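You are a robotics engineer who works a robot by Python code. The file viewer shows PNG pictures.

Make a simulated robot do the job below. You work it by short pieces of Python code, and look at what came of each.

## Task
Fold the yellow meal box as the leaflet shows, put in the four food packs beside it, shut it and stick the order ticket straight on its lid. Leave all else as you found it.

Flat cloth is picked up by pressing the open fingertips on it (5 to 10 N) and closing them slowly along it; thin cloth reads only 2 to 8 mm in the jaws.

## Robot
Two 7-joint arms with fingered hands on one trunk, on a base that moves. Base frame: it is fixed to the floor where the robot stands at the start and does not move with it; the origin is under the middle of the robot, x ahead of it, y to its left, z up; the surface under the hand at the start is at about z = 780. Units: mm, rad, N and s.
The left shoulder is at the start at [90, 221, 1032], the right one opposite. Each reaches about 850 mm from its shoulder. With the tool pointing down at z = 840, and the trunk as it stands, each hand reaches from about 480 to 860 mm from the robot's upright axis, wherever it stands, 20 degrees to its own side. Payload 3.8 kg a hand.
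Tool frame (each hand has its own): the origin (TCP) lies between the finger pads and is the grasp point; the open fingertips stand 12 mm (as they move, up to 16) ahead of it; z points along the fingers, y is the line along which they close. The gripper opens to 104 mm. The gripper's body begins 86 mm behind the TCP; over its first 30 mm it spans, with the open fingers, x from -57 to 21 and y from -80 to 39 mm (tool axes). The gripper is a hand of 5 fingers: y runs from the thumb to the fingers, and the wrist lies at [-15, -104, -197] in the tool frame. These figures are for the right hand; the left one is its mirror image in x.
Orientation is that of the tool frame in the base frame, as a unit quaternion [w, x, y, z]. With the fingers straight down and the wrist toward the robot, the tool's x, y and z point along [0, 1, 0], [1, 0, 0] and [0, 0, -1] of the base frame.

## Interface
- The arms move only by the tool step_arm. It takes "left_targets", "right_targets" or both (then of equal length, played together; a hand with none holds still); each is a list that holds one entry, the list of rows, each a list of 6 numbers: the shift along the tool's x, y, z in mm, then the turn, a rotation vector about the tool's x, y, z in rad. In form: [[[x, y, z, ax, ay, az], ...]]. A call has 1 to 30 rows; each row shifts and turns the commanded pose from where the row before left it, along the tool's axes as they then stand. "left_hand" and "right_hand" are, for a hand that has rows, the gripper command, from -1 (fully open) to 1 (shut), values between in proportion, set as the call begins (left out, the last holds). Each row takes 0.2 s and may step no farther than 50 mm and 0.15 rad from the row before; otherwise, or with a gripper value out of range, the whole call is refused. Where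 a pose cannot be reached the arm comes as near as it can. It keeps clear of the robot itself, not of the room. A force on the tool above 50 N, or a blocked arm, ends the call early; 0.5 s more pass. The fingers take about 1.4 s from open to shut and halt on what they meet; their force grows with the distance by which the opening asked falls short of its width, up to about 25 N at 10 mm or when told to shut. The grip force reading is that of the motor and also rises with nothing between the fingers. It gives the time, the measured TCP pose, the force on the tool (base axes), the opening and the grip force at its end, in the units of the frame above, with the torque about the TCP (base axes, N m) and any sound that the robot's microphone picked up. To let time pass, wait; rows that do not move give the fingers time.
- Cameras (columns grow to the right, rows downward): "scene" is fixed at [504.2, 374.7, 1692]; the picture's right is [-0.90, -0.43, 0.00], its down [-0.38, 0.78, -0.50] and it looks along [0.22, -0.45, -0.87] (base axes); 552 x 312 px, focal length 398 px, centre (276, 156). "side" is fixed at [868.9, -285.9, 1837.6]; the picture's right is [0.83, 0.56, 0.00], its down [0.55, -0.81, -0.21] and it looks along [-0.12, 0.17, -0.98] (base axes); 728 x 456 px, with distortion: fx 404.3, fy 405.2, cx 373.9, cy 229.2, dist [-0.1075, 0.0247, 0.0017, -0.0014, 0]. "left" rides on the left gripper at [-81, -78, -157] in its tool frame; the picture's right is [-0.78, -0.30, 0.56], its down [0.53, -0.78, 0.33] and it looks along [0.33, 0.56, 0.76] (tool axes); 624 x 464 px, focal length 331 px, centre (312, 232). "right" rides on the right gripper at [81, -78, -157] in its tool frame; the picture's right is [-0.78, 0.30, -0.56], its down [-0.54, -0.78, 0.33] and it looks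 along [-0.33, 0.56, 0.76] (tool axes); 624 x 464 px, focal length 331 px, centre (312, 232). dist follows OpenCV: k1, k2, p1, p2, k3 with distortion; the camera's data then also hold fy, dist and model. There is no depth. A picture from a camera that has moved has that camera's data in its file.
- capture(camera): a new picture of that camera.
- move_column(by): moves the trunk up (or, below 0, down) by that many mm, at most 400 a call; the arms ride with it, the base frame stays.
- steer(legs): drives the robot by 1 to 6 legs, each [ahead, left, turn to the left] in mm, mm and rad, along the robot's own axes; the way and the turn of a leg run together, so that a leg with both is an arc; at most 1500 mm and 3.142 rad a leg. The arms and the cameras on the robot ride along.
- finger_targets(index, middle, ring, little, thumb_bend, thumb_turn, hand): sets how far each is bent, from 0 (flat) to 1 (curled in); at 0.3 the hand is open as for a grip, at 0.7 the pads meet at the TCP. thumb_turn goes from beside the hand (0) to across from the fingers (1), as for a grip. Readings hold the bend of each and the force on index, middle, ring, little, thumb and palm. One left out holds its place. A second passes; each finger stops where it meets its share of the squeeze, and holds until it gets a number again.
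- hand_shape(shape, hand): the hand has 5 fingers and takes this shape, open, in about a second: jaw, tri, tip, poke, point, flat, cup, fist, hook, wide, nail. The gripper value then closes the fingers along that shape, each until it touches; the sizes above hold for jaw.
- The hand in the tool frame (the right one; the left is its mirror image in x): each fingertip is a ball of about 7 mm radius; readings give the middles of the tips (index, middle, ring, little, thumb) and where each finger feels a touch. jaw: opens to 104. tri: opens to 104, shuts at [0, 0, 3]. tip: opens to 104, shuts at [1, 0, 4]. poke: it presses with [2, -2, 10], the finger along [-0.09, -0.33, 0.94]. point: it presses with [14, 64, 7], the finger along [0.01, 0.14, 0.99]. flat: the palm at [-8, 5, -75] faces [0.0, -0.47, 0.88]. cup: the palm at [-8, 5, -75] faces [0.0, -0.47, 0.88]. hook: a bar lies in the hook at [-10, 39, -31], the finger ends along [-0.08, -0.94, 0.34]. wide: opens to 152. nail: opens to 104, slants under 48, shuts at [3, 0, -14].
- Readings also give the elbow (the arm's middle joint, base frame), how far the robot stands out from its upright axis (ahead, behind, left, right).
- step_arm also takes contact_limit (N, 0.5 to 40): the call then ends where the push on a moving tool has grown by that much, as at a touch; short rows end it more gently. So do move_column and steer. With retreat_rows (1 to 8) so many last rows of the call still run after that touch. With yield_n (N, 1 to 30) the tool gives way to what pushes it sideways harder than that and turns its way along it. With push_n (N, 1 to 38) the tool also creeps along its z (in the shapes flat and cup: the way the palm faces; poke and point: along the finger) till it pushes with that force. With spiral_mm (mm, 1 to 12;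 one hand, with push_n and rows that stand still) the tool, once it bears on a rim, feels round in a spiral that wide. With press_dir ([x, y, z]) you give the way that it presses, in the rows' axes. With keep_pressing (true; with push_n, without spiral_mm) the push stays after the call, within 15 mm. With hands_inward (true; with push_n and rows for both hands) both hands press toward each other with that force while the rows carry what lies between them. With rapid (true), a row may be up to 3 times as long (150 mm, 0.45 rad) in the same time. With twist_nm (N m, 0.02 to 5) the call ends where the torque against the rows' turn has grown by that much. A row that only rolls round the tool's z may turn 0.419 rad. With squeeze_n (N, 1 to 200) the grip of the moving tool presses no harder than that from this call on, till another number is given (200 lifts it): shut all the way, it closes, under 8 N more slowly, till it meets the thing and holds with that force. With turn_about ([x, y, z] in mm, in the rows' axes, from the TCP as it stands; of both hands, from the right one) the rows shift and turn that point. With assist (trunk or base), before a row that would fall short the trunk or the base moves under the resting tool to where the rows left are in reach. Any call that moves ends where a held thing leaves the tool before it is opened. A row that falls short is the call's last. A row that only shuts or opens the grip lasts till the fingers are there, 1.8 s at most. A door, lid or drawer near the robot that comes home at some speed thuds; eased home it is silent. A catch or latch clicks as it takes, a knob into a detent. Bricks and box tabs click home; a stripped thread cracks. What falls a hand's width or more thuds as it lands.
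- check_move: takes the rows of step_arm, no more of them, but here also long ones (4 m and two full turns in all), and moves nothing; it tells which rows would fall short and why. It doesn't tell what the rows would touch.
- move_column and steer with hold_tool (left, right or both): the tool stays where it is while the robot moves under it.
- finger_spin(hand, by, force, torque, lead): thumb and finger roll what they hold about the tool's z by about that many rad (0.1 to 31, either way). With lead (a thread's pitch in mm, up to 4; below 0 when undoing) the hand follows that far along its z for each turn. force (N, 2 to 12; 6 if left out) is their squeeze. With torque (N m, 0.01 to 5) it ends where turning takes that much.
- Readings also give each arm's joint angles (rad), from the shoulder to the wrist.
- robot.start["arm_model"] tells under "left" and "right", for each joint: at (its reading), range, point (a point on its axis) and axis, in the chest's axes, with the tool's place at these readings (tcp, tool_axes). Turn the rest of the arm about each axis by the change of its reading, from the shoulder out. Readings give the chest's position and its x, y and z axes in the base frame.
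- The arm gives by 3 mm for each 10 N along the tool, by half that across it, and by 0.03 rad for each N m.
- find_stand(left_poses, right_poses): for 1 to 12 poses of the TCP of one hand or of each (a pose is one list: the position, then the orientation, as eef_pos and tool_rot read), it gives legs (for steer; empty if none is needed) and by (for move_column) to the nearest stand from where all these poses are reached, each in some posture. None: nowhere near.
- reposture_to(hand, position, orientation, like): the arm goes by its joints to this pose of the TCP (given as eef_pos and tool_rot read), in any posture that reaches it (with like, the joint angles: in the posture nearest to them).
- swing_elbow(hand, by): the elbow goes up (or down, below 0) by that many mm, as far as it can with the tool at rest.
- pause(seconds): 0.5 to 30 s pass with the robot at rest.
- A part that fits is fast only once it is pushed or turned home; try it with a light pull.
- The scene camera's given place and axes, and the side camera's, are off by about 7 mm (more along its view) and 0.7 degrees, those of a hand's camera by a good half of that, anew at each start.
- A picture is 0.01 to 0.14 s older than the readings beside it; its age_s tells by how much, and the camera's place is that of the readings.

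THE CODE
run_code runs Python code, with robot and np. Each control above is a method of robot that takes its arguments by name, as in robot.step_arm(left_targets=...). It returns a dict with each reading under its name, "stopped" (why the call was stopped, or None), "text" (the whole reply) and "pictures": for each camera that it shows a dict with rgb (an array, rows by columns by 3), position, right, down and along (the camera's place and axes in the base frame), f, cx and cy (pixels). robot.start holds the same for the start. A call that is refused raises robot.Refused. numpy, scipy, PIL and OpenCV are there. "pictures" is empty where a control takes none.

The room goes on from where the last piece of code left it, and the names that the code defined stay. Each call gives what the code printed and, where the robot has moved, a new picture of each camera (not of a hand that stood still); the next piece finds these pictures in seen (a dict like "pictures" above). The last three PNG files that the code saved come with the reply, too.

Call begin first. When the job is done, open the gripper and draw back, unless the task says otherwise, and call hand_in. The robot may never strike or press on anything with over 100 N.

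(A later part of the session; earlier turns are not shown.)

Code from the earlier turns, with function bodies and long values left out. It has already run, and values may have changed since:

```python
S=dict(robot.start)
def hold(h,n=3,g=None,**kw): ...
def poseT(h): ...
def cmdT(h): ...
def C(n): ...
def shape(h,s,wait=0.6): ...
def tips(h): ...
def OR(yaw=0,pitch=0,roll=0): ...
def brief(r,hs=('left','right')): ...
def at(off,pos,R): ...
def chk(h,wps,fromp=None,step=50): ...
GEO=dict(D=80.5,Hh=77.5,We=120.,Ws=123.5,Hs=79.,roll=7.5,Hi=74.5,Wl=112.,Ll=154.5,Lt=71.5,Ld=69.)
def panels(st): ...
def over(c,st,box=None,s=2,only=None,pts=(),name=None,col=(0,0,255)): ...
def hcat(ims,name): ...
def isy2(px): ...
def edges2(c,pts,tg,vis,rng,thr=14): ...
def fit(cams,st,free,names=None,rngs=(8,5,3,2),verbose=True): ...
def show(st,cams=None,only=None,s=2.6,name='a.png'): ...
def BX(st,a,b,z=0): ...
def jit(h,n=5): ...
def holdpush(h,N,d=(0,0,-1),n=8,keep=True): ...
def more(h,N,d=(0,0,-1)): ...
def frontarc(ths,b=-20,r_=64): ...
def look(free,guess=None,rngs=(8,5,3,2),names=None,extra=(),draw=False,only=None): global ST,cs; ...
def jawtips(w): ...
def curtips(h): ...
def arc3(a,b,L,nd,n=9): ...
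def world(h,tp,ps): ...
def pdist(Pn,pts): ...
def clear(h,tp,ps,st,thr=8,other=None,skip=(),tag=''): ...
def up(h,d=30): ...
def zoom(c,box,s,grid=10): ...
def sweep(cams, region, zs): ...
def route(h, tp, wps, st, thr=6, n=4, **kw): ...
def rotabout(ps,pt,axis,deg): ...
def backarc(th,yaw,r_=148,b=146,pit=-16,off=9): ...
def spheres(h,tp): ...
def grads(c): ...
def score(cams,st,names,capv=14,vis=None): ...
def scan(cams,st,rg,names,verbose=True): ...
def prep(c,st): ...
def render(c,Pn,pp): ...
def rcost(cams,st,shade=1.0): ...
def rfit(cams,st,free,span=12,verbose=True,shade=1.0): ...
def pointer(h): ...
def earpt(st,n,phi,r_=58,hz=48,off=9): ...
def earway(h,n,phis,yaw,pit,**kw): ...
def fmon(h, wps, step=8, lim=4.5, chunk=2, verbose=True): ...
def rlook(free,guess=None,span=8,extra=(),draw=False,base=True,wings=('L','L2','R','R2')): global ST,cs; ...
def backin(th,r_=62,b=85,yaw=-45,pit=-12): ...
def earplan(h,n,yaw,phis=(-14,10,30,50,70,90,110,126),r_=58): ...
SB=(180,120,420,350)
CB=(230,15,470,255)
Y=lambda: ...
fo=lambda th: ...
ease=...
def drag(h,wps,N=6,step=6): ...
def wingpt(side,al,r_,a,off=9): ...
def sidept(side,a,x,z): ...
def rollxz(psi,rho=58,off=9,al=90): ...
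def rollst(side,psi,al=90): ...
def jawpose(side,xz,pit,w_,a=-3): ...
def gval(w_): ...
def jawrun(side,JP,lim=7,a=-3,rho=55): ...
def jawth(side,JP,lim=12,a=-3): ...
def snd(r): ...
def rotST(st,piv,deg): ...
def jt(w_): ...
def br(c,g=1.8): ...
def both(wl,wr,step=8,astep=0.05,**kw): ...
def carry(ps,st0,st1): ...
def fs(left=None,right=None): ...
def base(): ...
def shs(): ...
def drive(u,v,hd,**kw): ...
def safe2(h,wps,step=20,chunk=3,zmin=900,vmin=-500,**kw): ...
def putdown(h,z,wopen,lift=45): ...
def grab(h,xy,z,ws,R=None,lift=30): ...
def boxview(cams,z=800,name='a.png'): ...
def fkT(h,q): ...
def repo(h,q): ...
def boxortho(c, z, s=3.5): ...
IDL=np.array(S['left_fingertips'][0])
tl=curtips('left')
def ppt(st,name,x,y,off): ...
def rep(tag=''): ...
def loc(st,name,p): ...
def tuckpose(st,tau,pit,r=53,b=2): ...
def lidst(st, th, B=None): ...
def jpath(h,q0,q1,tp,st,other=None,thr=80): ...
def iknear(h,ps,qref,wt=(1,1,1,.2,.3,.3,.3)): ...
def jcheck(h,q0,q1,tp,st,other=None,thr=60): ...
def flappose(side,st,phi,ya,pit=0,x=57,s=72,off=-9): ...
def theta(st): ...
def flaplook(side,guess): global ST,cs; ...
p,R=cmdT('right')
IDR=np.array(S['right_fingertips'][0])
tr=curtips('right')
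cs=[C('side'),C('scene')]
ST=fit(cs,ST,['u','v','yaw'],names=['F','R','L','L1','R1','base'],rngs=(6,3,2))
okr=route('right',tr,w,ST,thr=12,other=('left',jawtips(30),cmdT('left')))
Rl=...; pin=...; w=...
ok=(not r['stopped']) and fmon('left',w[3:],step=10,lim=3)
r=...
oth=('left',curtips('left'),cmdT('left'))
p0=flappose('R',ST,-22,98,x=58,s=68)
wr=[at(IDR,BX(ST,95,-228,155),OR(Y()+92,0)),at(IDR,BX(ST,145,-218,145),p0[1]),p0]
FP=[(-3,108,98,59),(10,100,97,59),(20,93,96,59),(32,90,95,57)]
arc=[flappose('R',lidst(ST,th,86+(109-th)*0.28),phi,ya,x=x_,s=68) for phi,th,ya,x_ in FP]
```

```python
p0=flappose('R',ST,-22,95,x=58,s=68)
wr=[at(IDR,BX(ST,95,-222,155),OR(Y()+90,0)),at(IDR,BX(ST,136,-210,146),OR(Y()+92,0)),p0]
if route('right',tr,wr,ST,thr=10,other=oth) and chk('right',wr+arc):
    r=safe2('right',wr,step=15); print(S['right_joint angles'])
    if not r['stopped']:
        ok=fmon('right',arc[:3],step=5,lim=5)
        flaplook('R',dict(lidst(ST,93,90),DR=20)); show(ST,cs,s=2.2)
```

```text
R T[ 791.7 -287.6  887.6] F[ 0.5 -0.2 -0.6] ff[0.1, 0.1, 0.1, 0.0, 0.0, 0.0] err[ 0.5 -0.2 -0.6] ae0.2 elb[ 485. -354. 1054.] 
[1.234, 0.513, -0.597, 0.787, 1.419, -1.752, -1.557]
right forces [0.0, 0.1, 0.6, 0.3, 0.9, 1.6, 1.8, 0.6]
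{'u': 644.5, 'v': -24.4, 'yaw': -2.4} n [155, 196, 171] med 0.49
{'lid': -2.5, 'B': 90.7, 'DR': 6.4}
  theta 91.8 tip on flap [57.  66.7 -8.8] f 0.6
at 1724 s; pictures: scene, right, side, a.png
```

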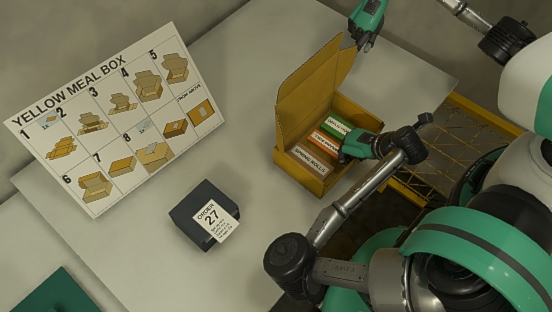

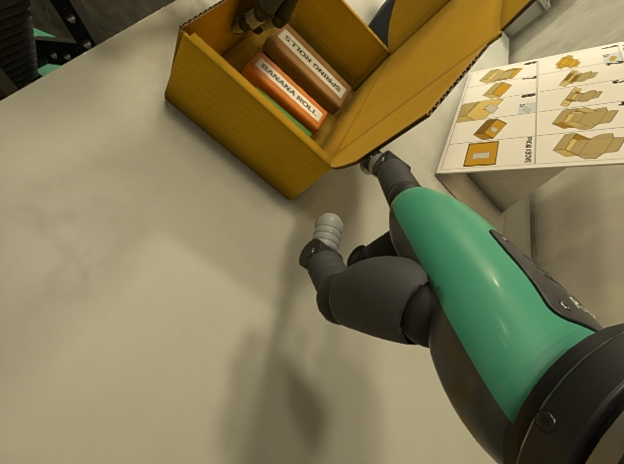

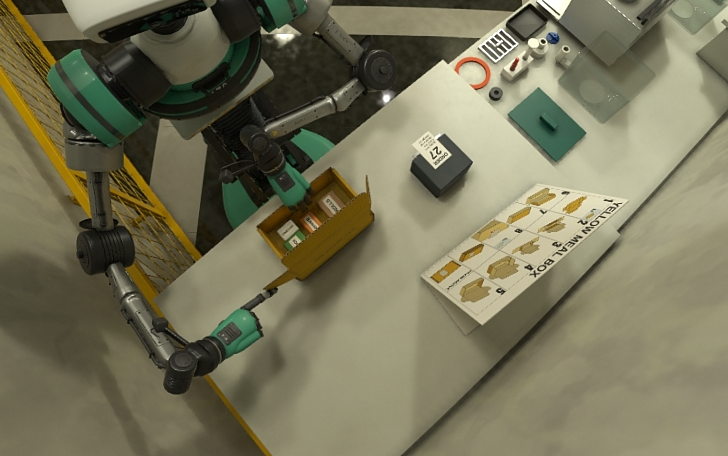

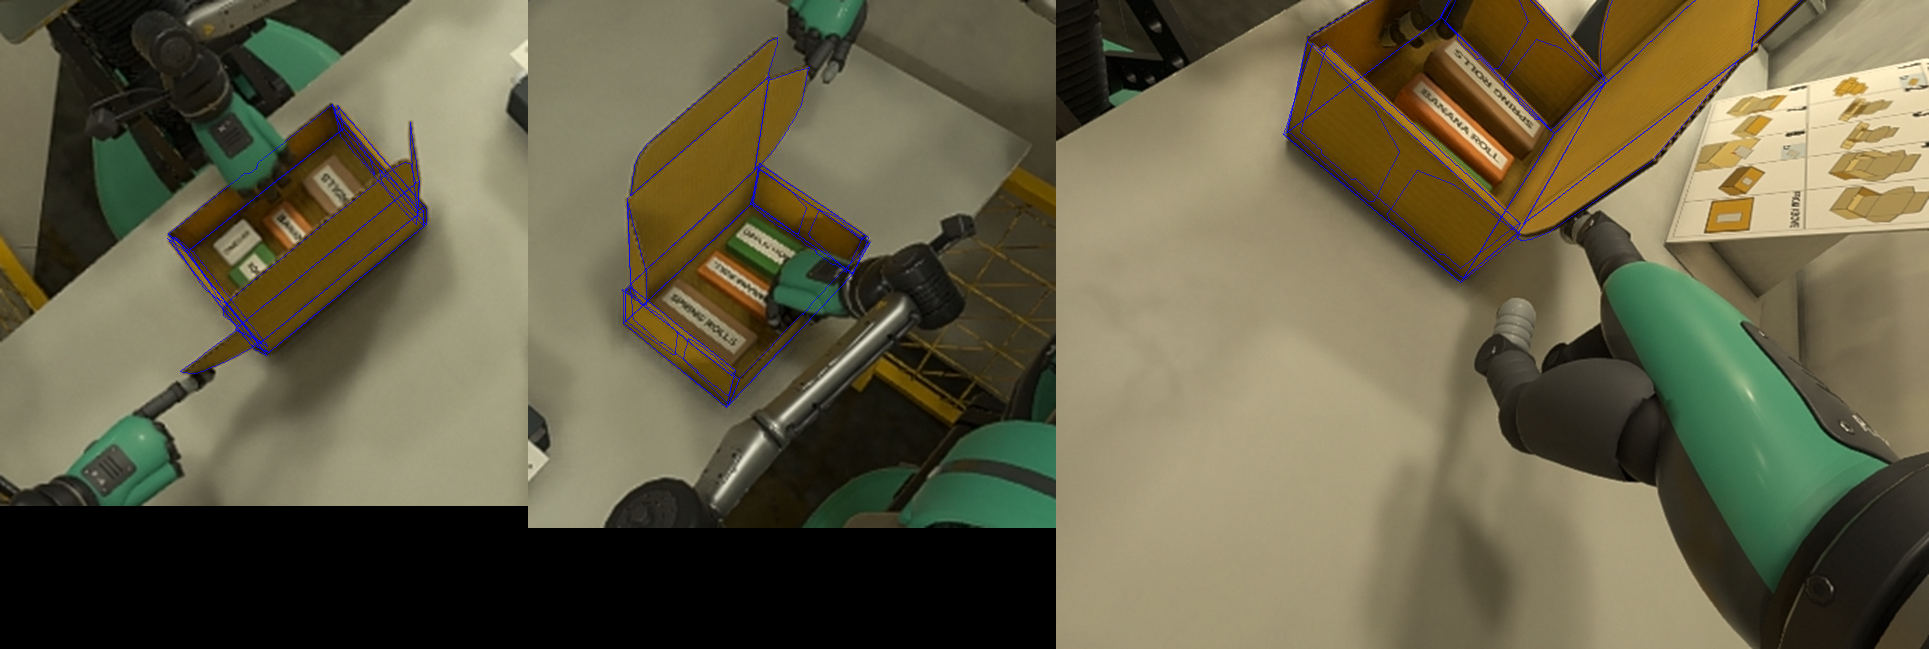

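```python
brief(S,['right']) if False else print(poseT('right')[0]-cmdT('right')[0],S['right_fingertips'][0],IDR)
w=[flappose('R',lidst(ST,th,91),phi,ya,x=x_,s=68) for phi,th,ya,x_ in [(28,89,95,59),(44,88,92,57)]]
ok=fmon('right',w,step=5,lim=5)
flaplook('R',dict(lidst(ST,88,91),DR=38)); show(ST,cs,s=2.2)
```

```text
[ 2.03 -0.96 -2.02] [2.6, 96.8, -25.9] [ 12.2  96.8 -25.6]
right forces [1.6, 1.9, 1.9, 2.0, 2.6]
{'u': 643.0, 'v': -25.4, 'yaw': -2.4} n [138, 200, 160] med 0.55
{'lid': 14.5, 'B': 90.1, 'DR': 28.9}
  theta 75.4 tip on flap [55.9 70.6 -7.5] f 2.6
at 1729 s; pictures: scene, right, side, a.png
```

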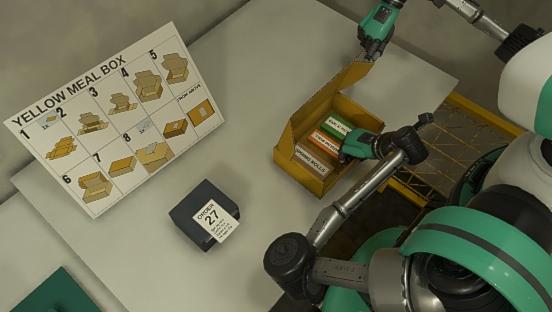

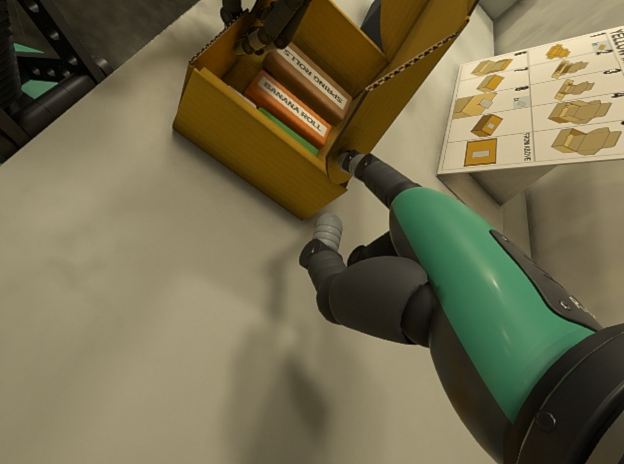

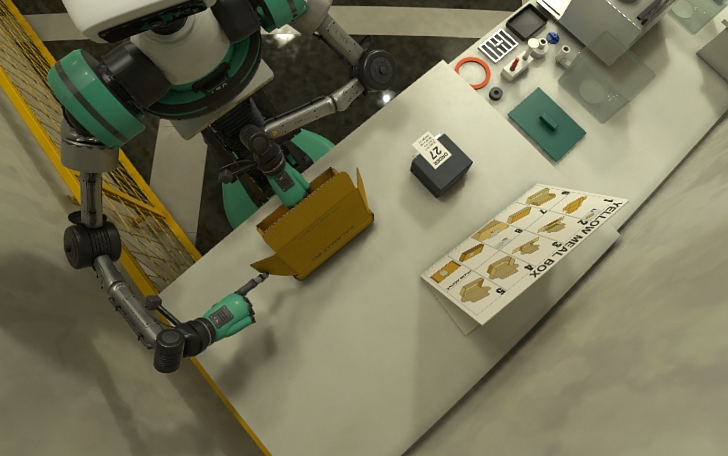

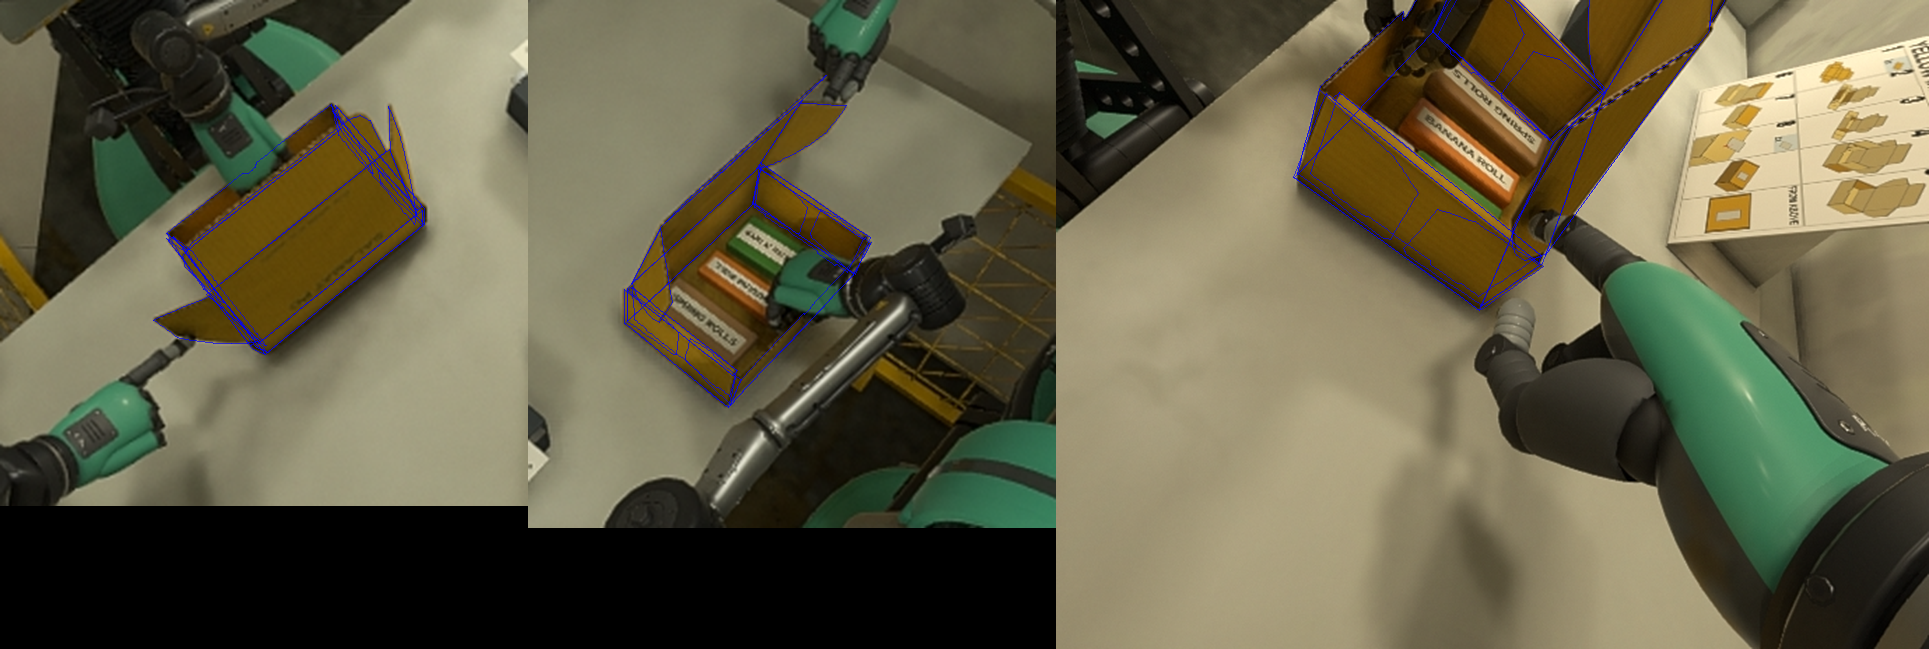

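```python
print(ST)
rep()
```

```text
{'F': np.float64(85.92000000000002), 'B': np.float64(90.12), 'FL': np.float64(94.3925), 'FR': np.float64(84.79375), 'BL': np.float64(93.66250000000001), 'BR': np.float64(88.14375), 'L': 90, 'R': 90, 'L1': 89.0, 'L2': 89.0, 'R1': 90.0, 'R2': 90.0, 'lid': np.float64(14.478), 'T': np.float64(7.833749999999998), 'DL': np.float64(57.580000000000005), 'DR': np.float64(28.9), 'u': 642.9701296778236, 'v': -25.389926018562786, 'yaw': -2.3842203121575376, 'z': 781, 'pit': 0, 'rol': 0}
 L [10.3, 3.9, 2.4, 3.9, 22.0, 0.0] [-2.2 -1.4  8. ] R [2.6, 0.0, 0.0, 0.0, 0.0, 0.0] [ 3.  -0.5  0.7] elb [ 393. -423. 1013.]
at 1729 s; pictures: none, as the robot has not moved
```

```python
cs=[C('side'),C('scene'),C('left'),C('right')]
hcat([over(cs[0],None,SB,3),over(cs[1],None,CB,3)],'a.png')
hcat([over(cs[2],None,None,1.3),over(cs[3],None,None,1.3)],'b.png')
show(ST,cs[:2],name='c.png')
print(SB,CB)
print(poseT('left'),poseT('right'))
```

```text
(180, 120, 420, 350) (230, 15, 470, 255)
(array([559.51, -32.2 , 823.7 ]), array([[ 0.07,  1.  ,  0.  ],
       [ 1.  , -0.07, -0.01],
       [-0.01,  0.  , -1.  ]])) (array([ 694.22, -284.4 ,  899.7 ]), array([[-1.  ,  0.01, -0.  ],
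       [ 0.01,  1.  ,  0.01],
       [ 0.  ,  0.01, -1.  ]]))
at 1729 s; pictures: a.png, b.png, c.png
```

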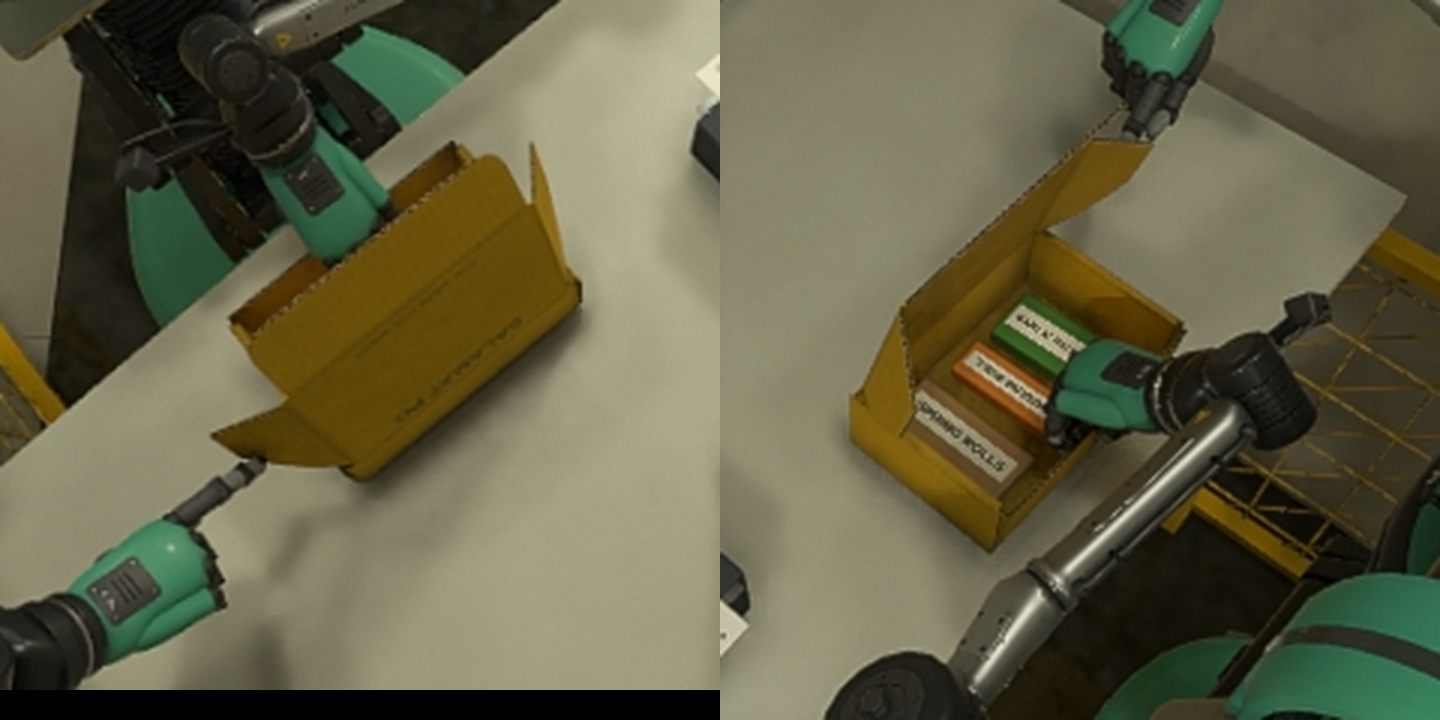

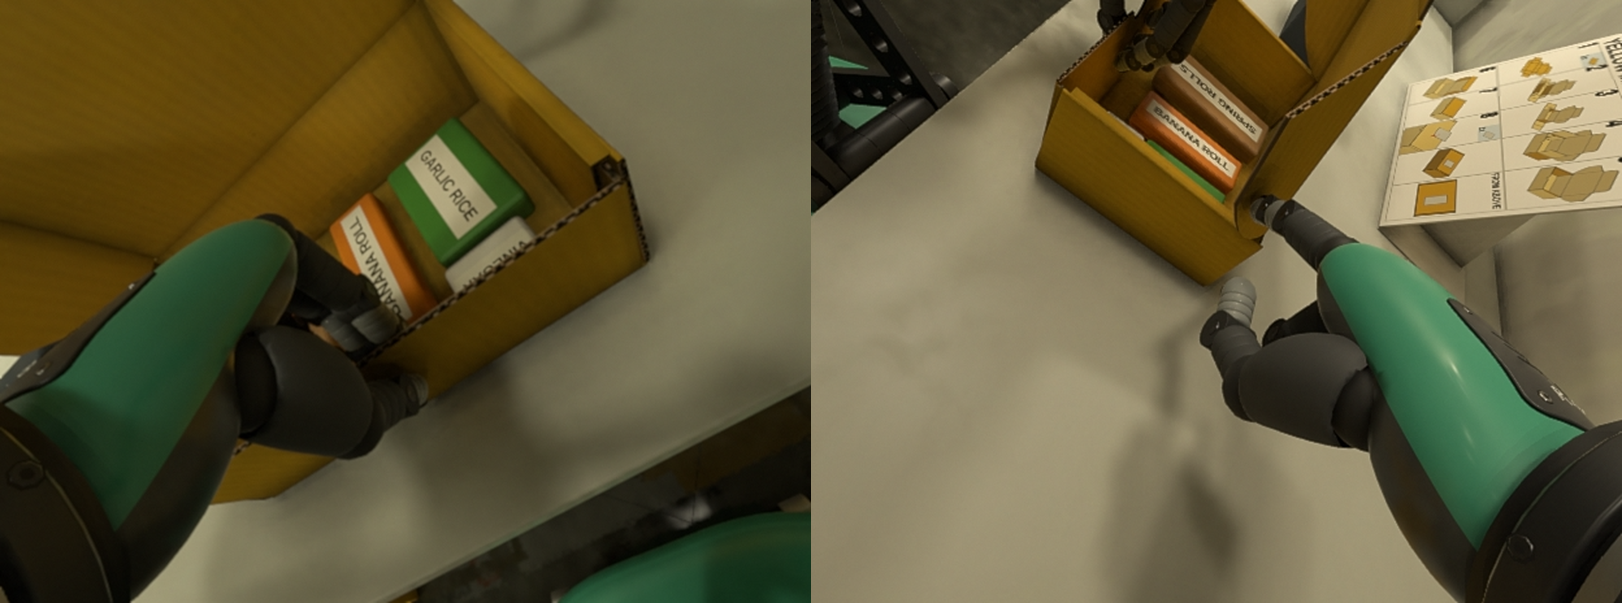

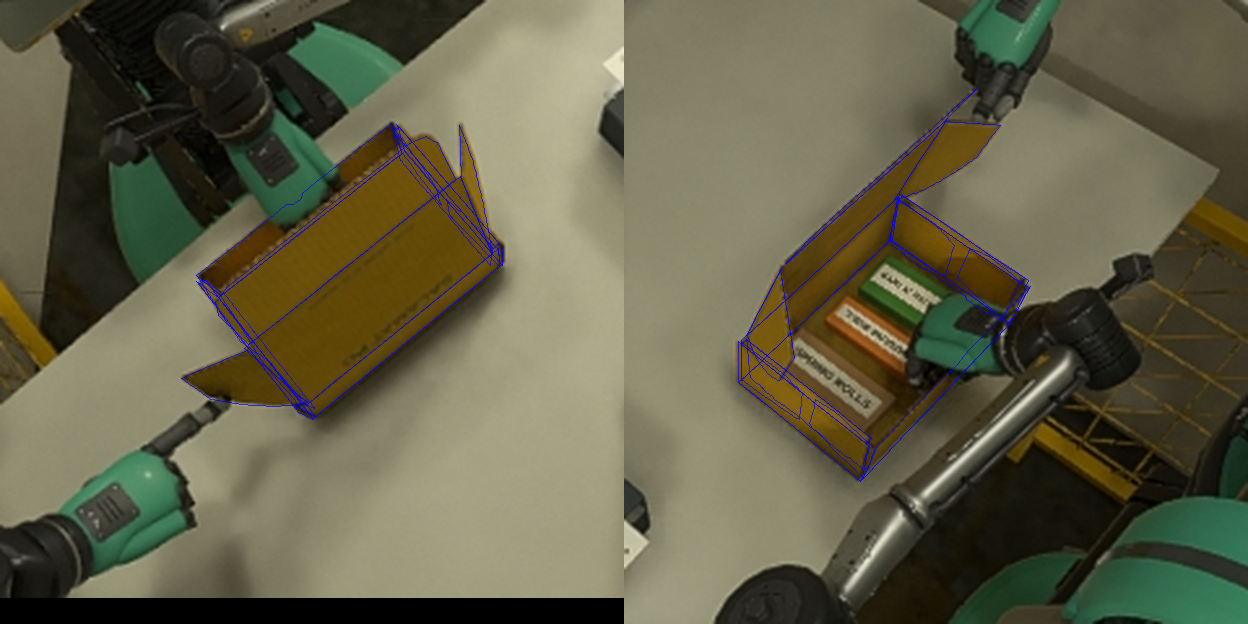

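```python
print(GEO)
print(loc(ST,'DR',tips('right')[0]), tips('right')[0], theta(ST))
p,R=cmdT('right'); print('cmd tip',loc(ST,'DR',p+R@IDR), p+R@IDR)
for th,phi,ya,x in [(78,40,90,52),(82,52,88,50),(86,62,87,48),(90,72,85,45),(92,88,82,42)]:
    w=flappose('R',lidst(ST,th,90),phi,ya,x=x,s=72); print(th,phi,(w[0]+w[1]@IDR).round(1))
print(BX(ST,0,0,0))
```

```text
{'D': 80.5, 'Hh': 77.5, 'We': 120.0, 'Ws': 123.5, 'Hs': 79.0, 'roll': 7.5, 'Hi': 74.5, 'Wl': 112.0, 'Ll': 154.5, 'Lt': 71.5, 'Ld': 69.0}
[55.9 70.6 -7.5] [ 678.82 -191.53  921.67] 75.402
cmd tip [48.8 73.5 -7.3] [ 681.56 -185.37  925.29]
78 40 [ 676.  -184.5  923.4]
82 52 [ 673.7 -176.7  925.1]
86 62 [ 674.4 -169.3  927.7]
90 72 [ 677.8 -161.4  930.5]
92 88 [ 679.2 -149.5  931.9]
[642.97 -25.39 781.  ]
at 1729 s; pictures: none, as the robot has not moved
```

```python
wps=[flappose('R',lidst(ST,th,90),phi,ya,x=x,s=72) for th,phi,ya,x in [(79,40,90,52),(83,52,88,50),(86,62,87,48)]]
if chk('right',wps):
    fmon('right',wps,step=5,lim=5.5)
    flaplook('R',dict(DR=55,lid=8))
    show(ST,cs)
```

```text
right forces [2.7, 2.9, 3.7]
{'u': 642.3, 'v': -24.7, 'yaw': -2.7} n [101, 178, 134] med 0.55
{'lid': 17.1, 'B': 90.3, 'DR': 42.4}
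  theta 72.5 tip on flap [ 28.2  77.5 -12.5] f 3.7
at 1733 s; pictures: scene, right, side
```

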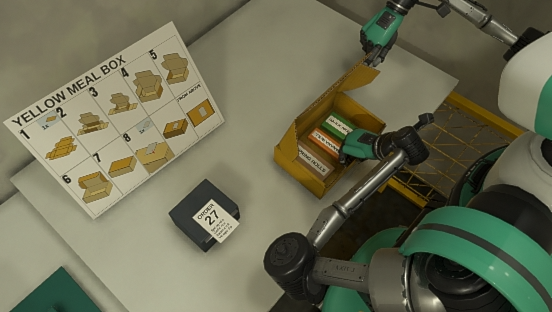

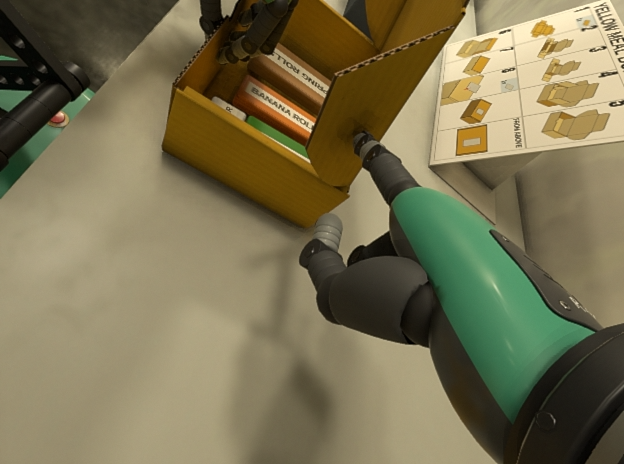

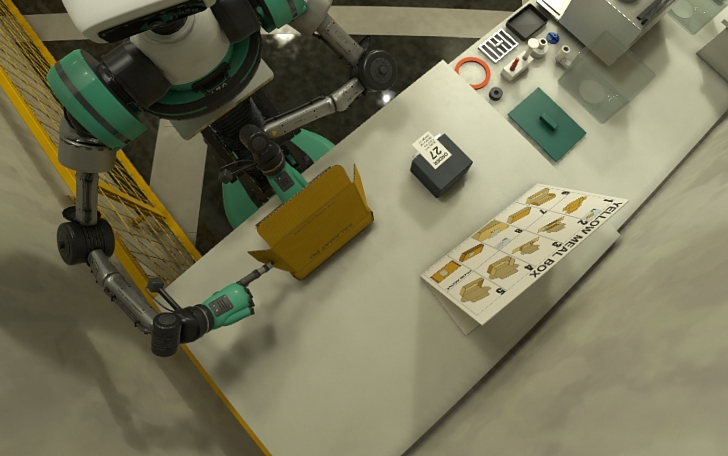

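```python
hcat([over(cs[0],ST,SB,3),over(cs[1],ST,CB,3)],'a.png')
hcat([over(cs[2],ST,(200,0,520,260),2.5,pts=[tips('right')[0]]),over(cs[2],None,(200,0,520,260),2.5)],'b.png')
hcat([over(cs[0],None,SB,3),over(cs[1],None,CB,3)],'c.png')
rep()
```

```text
L [10.5, 4.7, 1.3, 3.0, 22.3, 0.1] [-3.6 -0.6  7.5] R [3.7, 0.1, 0.0, 0.1, 0.1, 0.0] [ 3.4 -2.8 -0.3] elb [ 374. -435. 1006.]
at 1733 s; pictures: a.png, b.png, c.png
```

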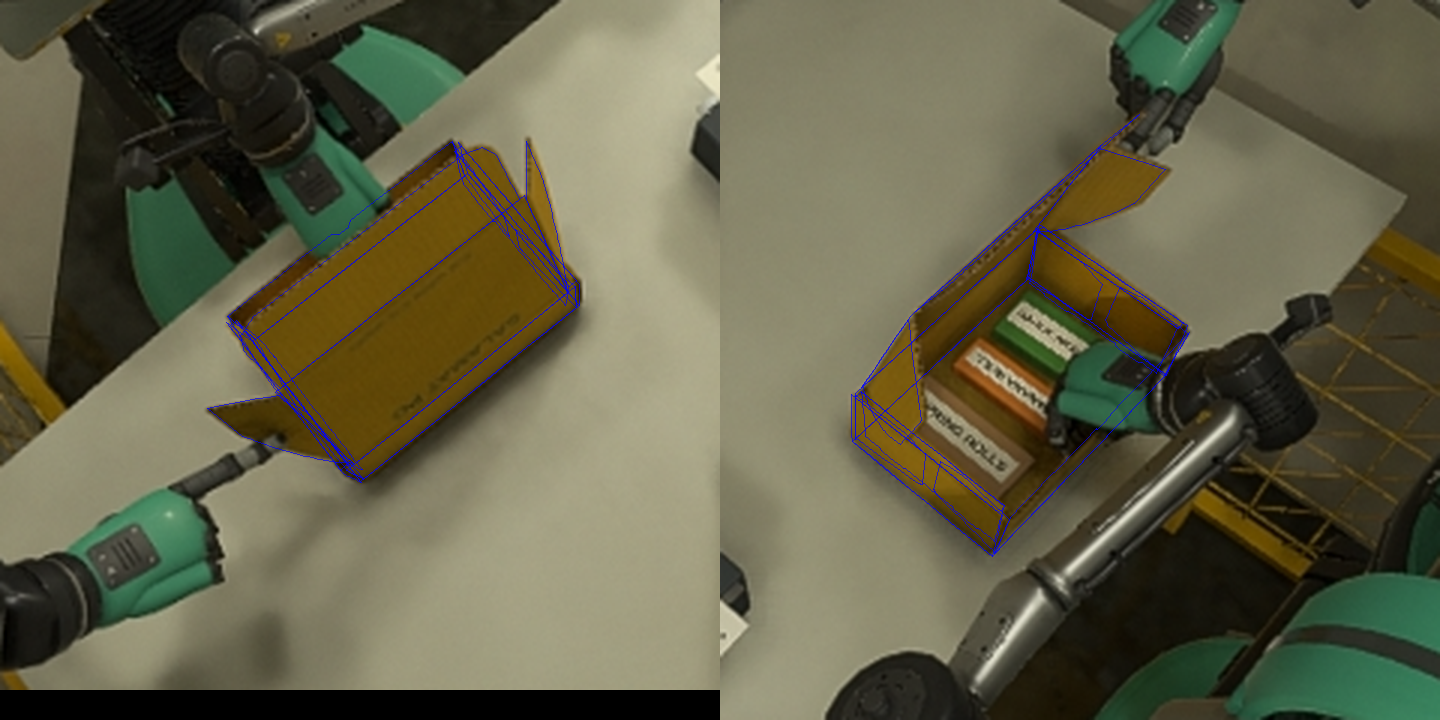

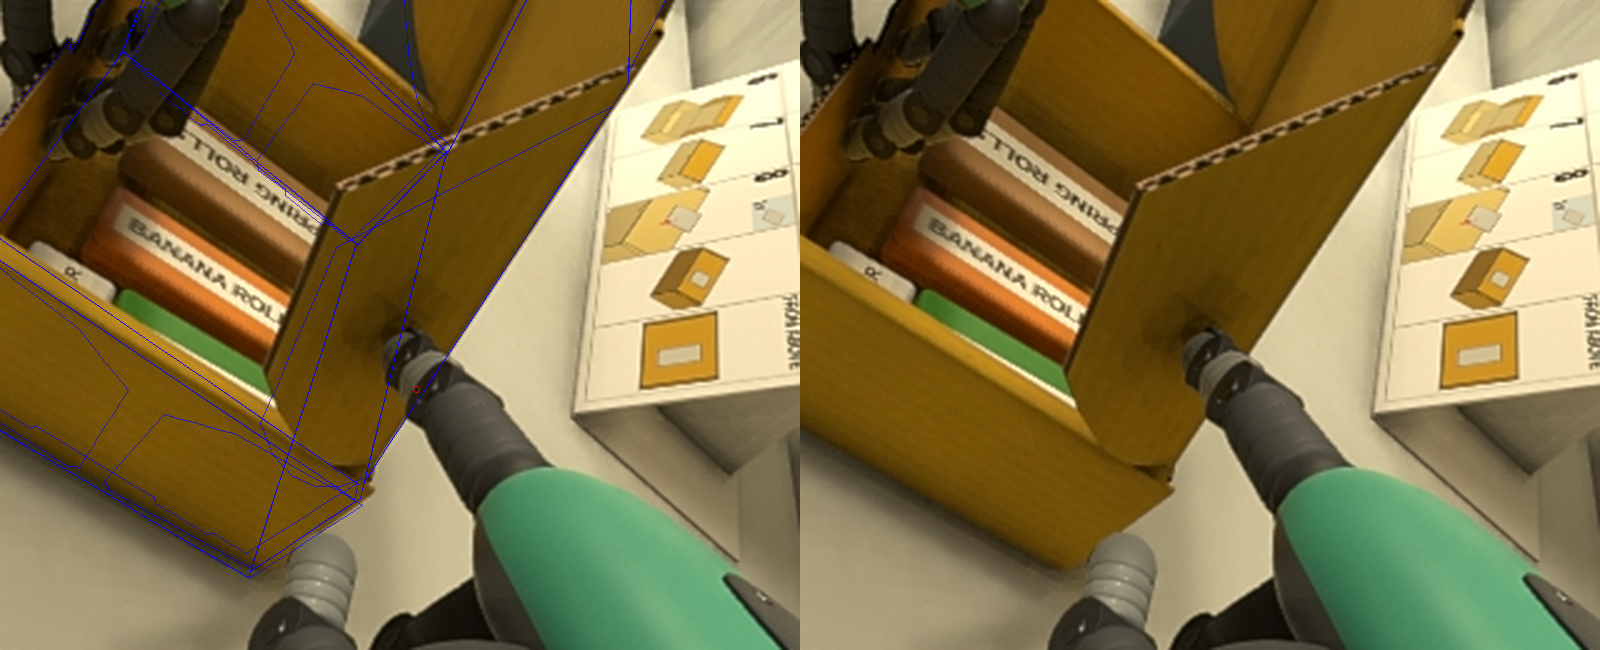

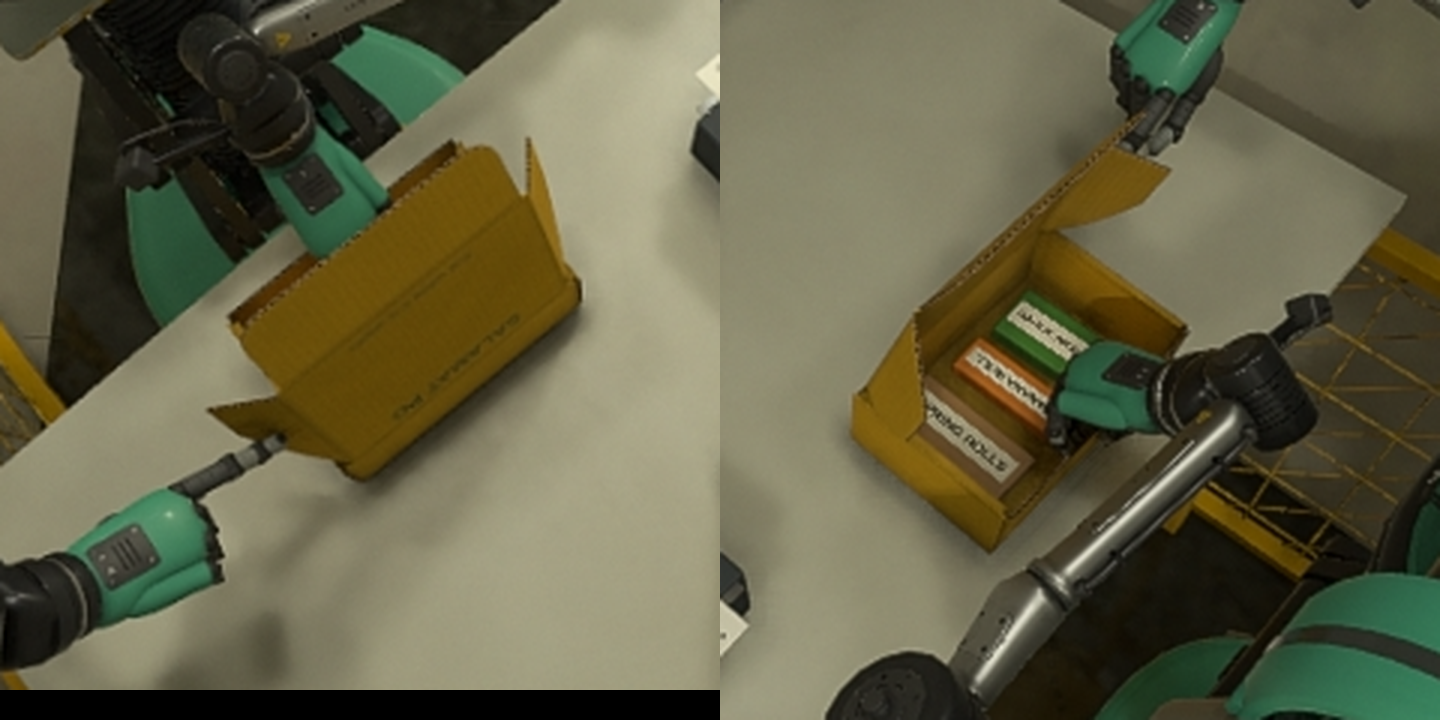

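```python
w0=flappose('R',lidst(ST,76,90),28,88,x=36,s=72,off=-12)
w1=flappose('R',lidst(ST,76,90),30,86,x=52,s=70,off=-12)
w2=flappose('R',lidst(ST,75,90),50,84,x=52,s=70,off=-8)
w3=flappose('R',lidst(ST,75,90),65,82,x=52,s=70,off=-8)
wps=[w0,w1,w2,w3]
for w in wps: print((w[0]+w[1]@IDR).round(1))
print(cmdT('right')[0]+cmdT('right')[1]@IDR)
route('right',tr,wps,ST,thr=10,skip=('DR',))
```

```text
[ 692.1 -176.7  926.8]
[ 683.  -189.9  922.6]
[ 664.  -177.5  917.1]
[ 655.7 -166.8  914.8]
[ 674.42 -169.3   927.66]
at 1733 s; pictures: scene, side
```

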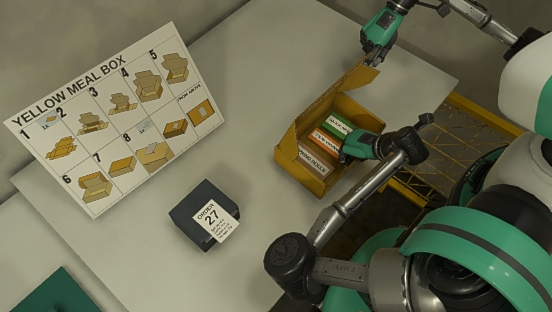

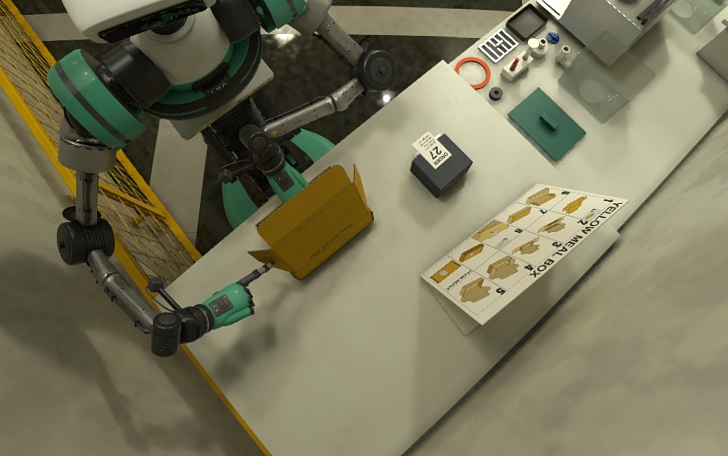

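```python
wps=[w1,w2,w3]
if route('right',tr,wps,ST,thr=10,skip=('DR',)):
    fmon('right',wps,step=5,lim=5.5)
    flaplook('R',dict(DR=58))
    hcat([over(cs[0],ST,SB,2.4),over(cs[1],ST,CB,2.4),over(cs[2],None,(200,0,520,260),2.0)],'a.png')
    rep()
```

```text
right forces [2.2, 1.5, 1.3, 1.5, 2.2, 0.1, 0.1, 0.1]
{'u': 644.2, 'v': -24.9, 'yaw': -2.4} n [91, 189, 167] med 0.5
{'lid': 11.2, 'B': 84.0, 'DR': 38.3}
  theta 84.8 tip on flap [63.7 63.1 31.6] f 0.1
 L [11.1, 5.0, 1.6, 3.9, 21.3, 0.0] [-0.3 -1.9  8.2] R [0.1, 0.0, 0.1, 0.0, 0.1, 0.0] [-0.2  0.1 -0.3] elb [ 336. -454. 1008.]
at 1742 s; pictures: scene, right, side, a.png
```

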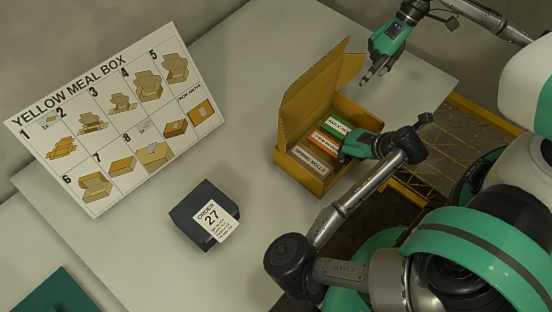

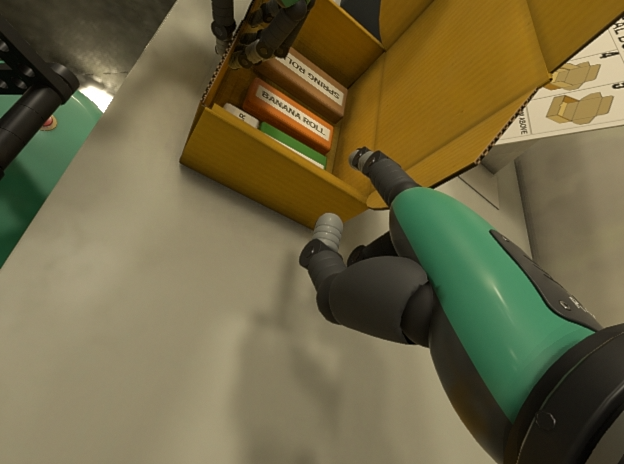

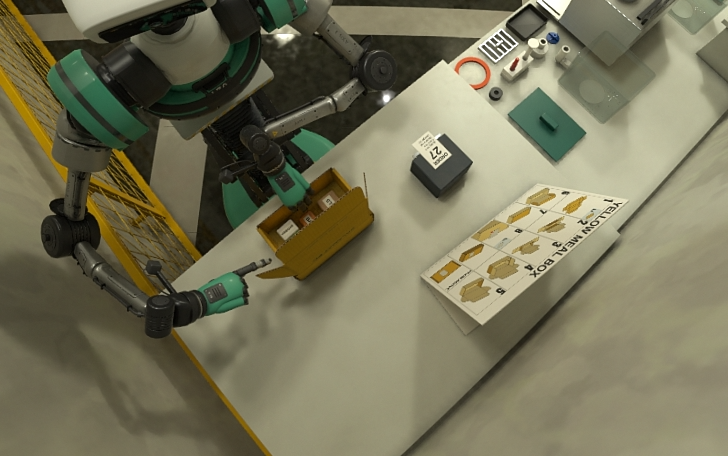

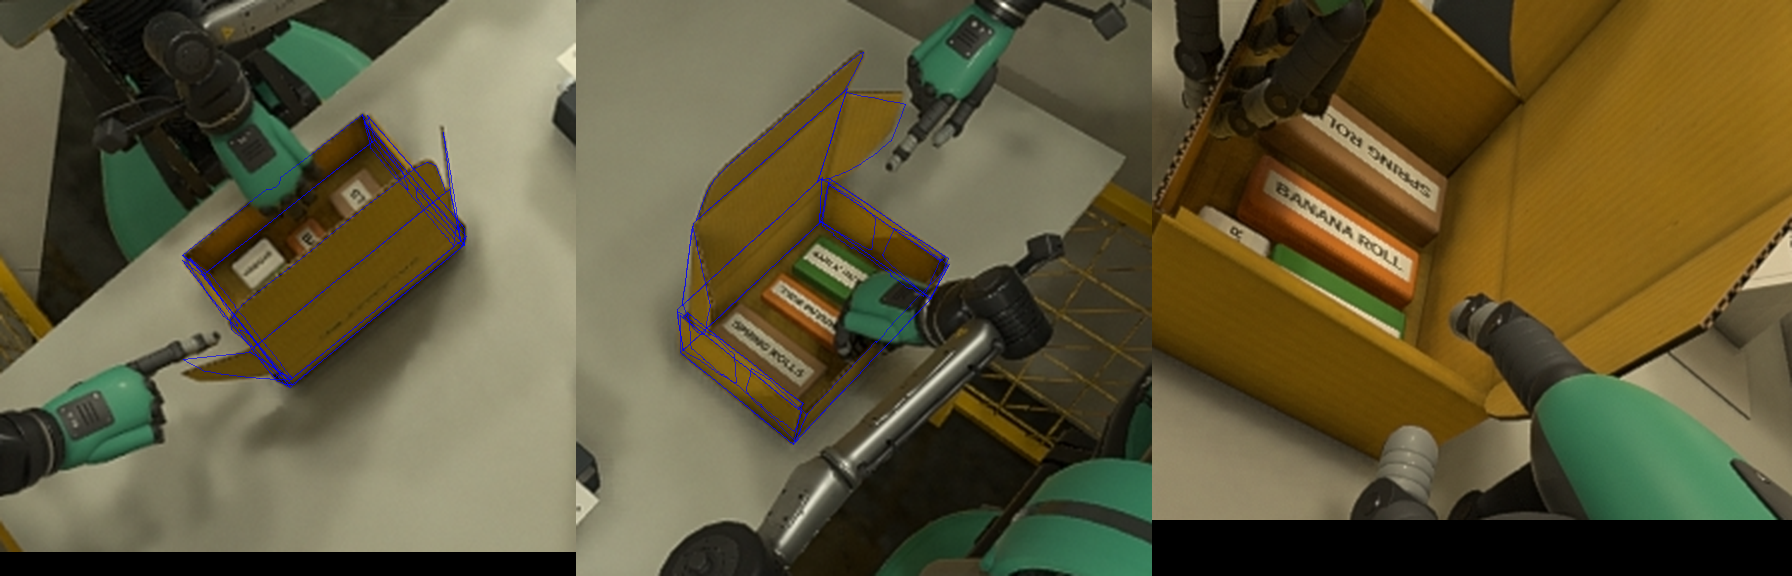

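```python
ST=rfit(cs[:2],dict(ST,DR=22),['lid','B','DR','DL','T'],span=8)
p,R=cmdT('right'); t0=p+R@IDR
R88=OR(ST['yaw']+90,0)
wa=at(IDR,t0+np.array([-3,-62,0]),R)
wb=flappose('R',ST,ST['DR'],90,x=60,s=68,off=-32)
wc=flappose('R',ST,ST['DR'],90,x=44,s=68,off=-16)
for w in (wa,wb,wc): print((w[0]+w[1]@IDR).round(1))
ok=route('right',tr,[wa,wb,wc],ST,thr=10); print(ok)
if ok:
    r=safe2('right',[wa,wb,wc],step=15)
    flaplook('R',{})
    hcat([over(cs[0],ST,SB,2.4,pts=[tips('right')[0]]),over(cs[1],ST,CB,2.4,pts=[tips('right')[0]]),over(cs[2],ST,(200,0,520,260),2.0,pts=[tips('right')[0]])],'a.png')
```

```text
{'lid': 0.6, 'B': 91.3, 'DR': 26.4, 'DL': 57.8, 'T': 10.3}
[ 652.7 -228.8  914.8]
[ 715.2 -208.   926.5]
[ 708.9 -186.2  926.3]
right near: {'DR': (8.0, 'i8', np.float64(3.0))}
True
R T[ 717.5 -283.5  900.7] F[0.  0.4 0.2] ff[0.0, 0.1, 0.1, 0.0, 0.0, 0.1] err[ 0.5 -0.1  0. ] ae0.2 elb[ 409. -413. 1014.] 
{'u': 644.8, 'v': -24.9, 'yaw': -2.4} n [152, 199, 147] med 0.51
{'lid': -0.0, 'B': 92.0, 'DR': 26.9}
  theta 88.0 tip on flap [ 44.1  67.  -18.7] f 0.0
at 1746 s; pictures: scene, right, side, a.png
```

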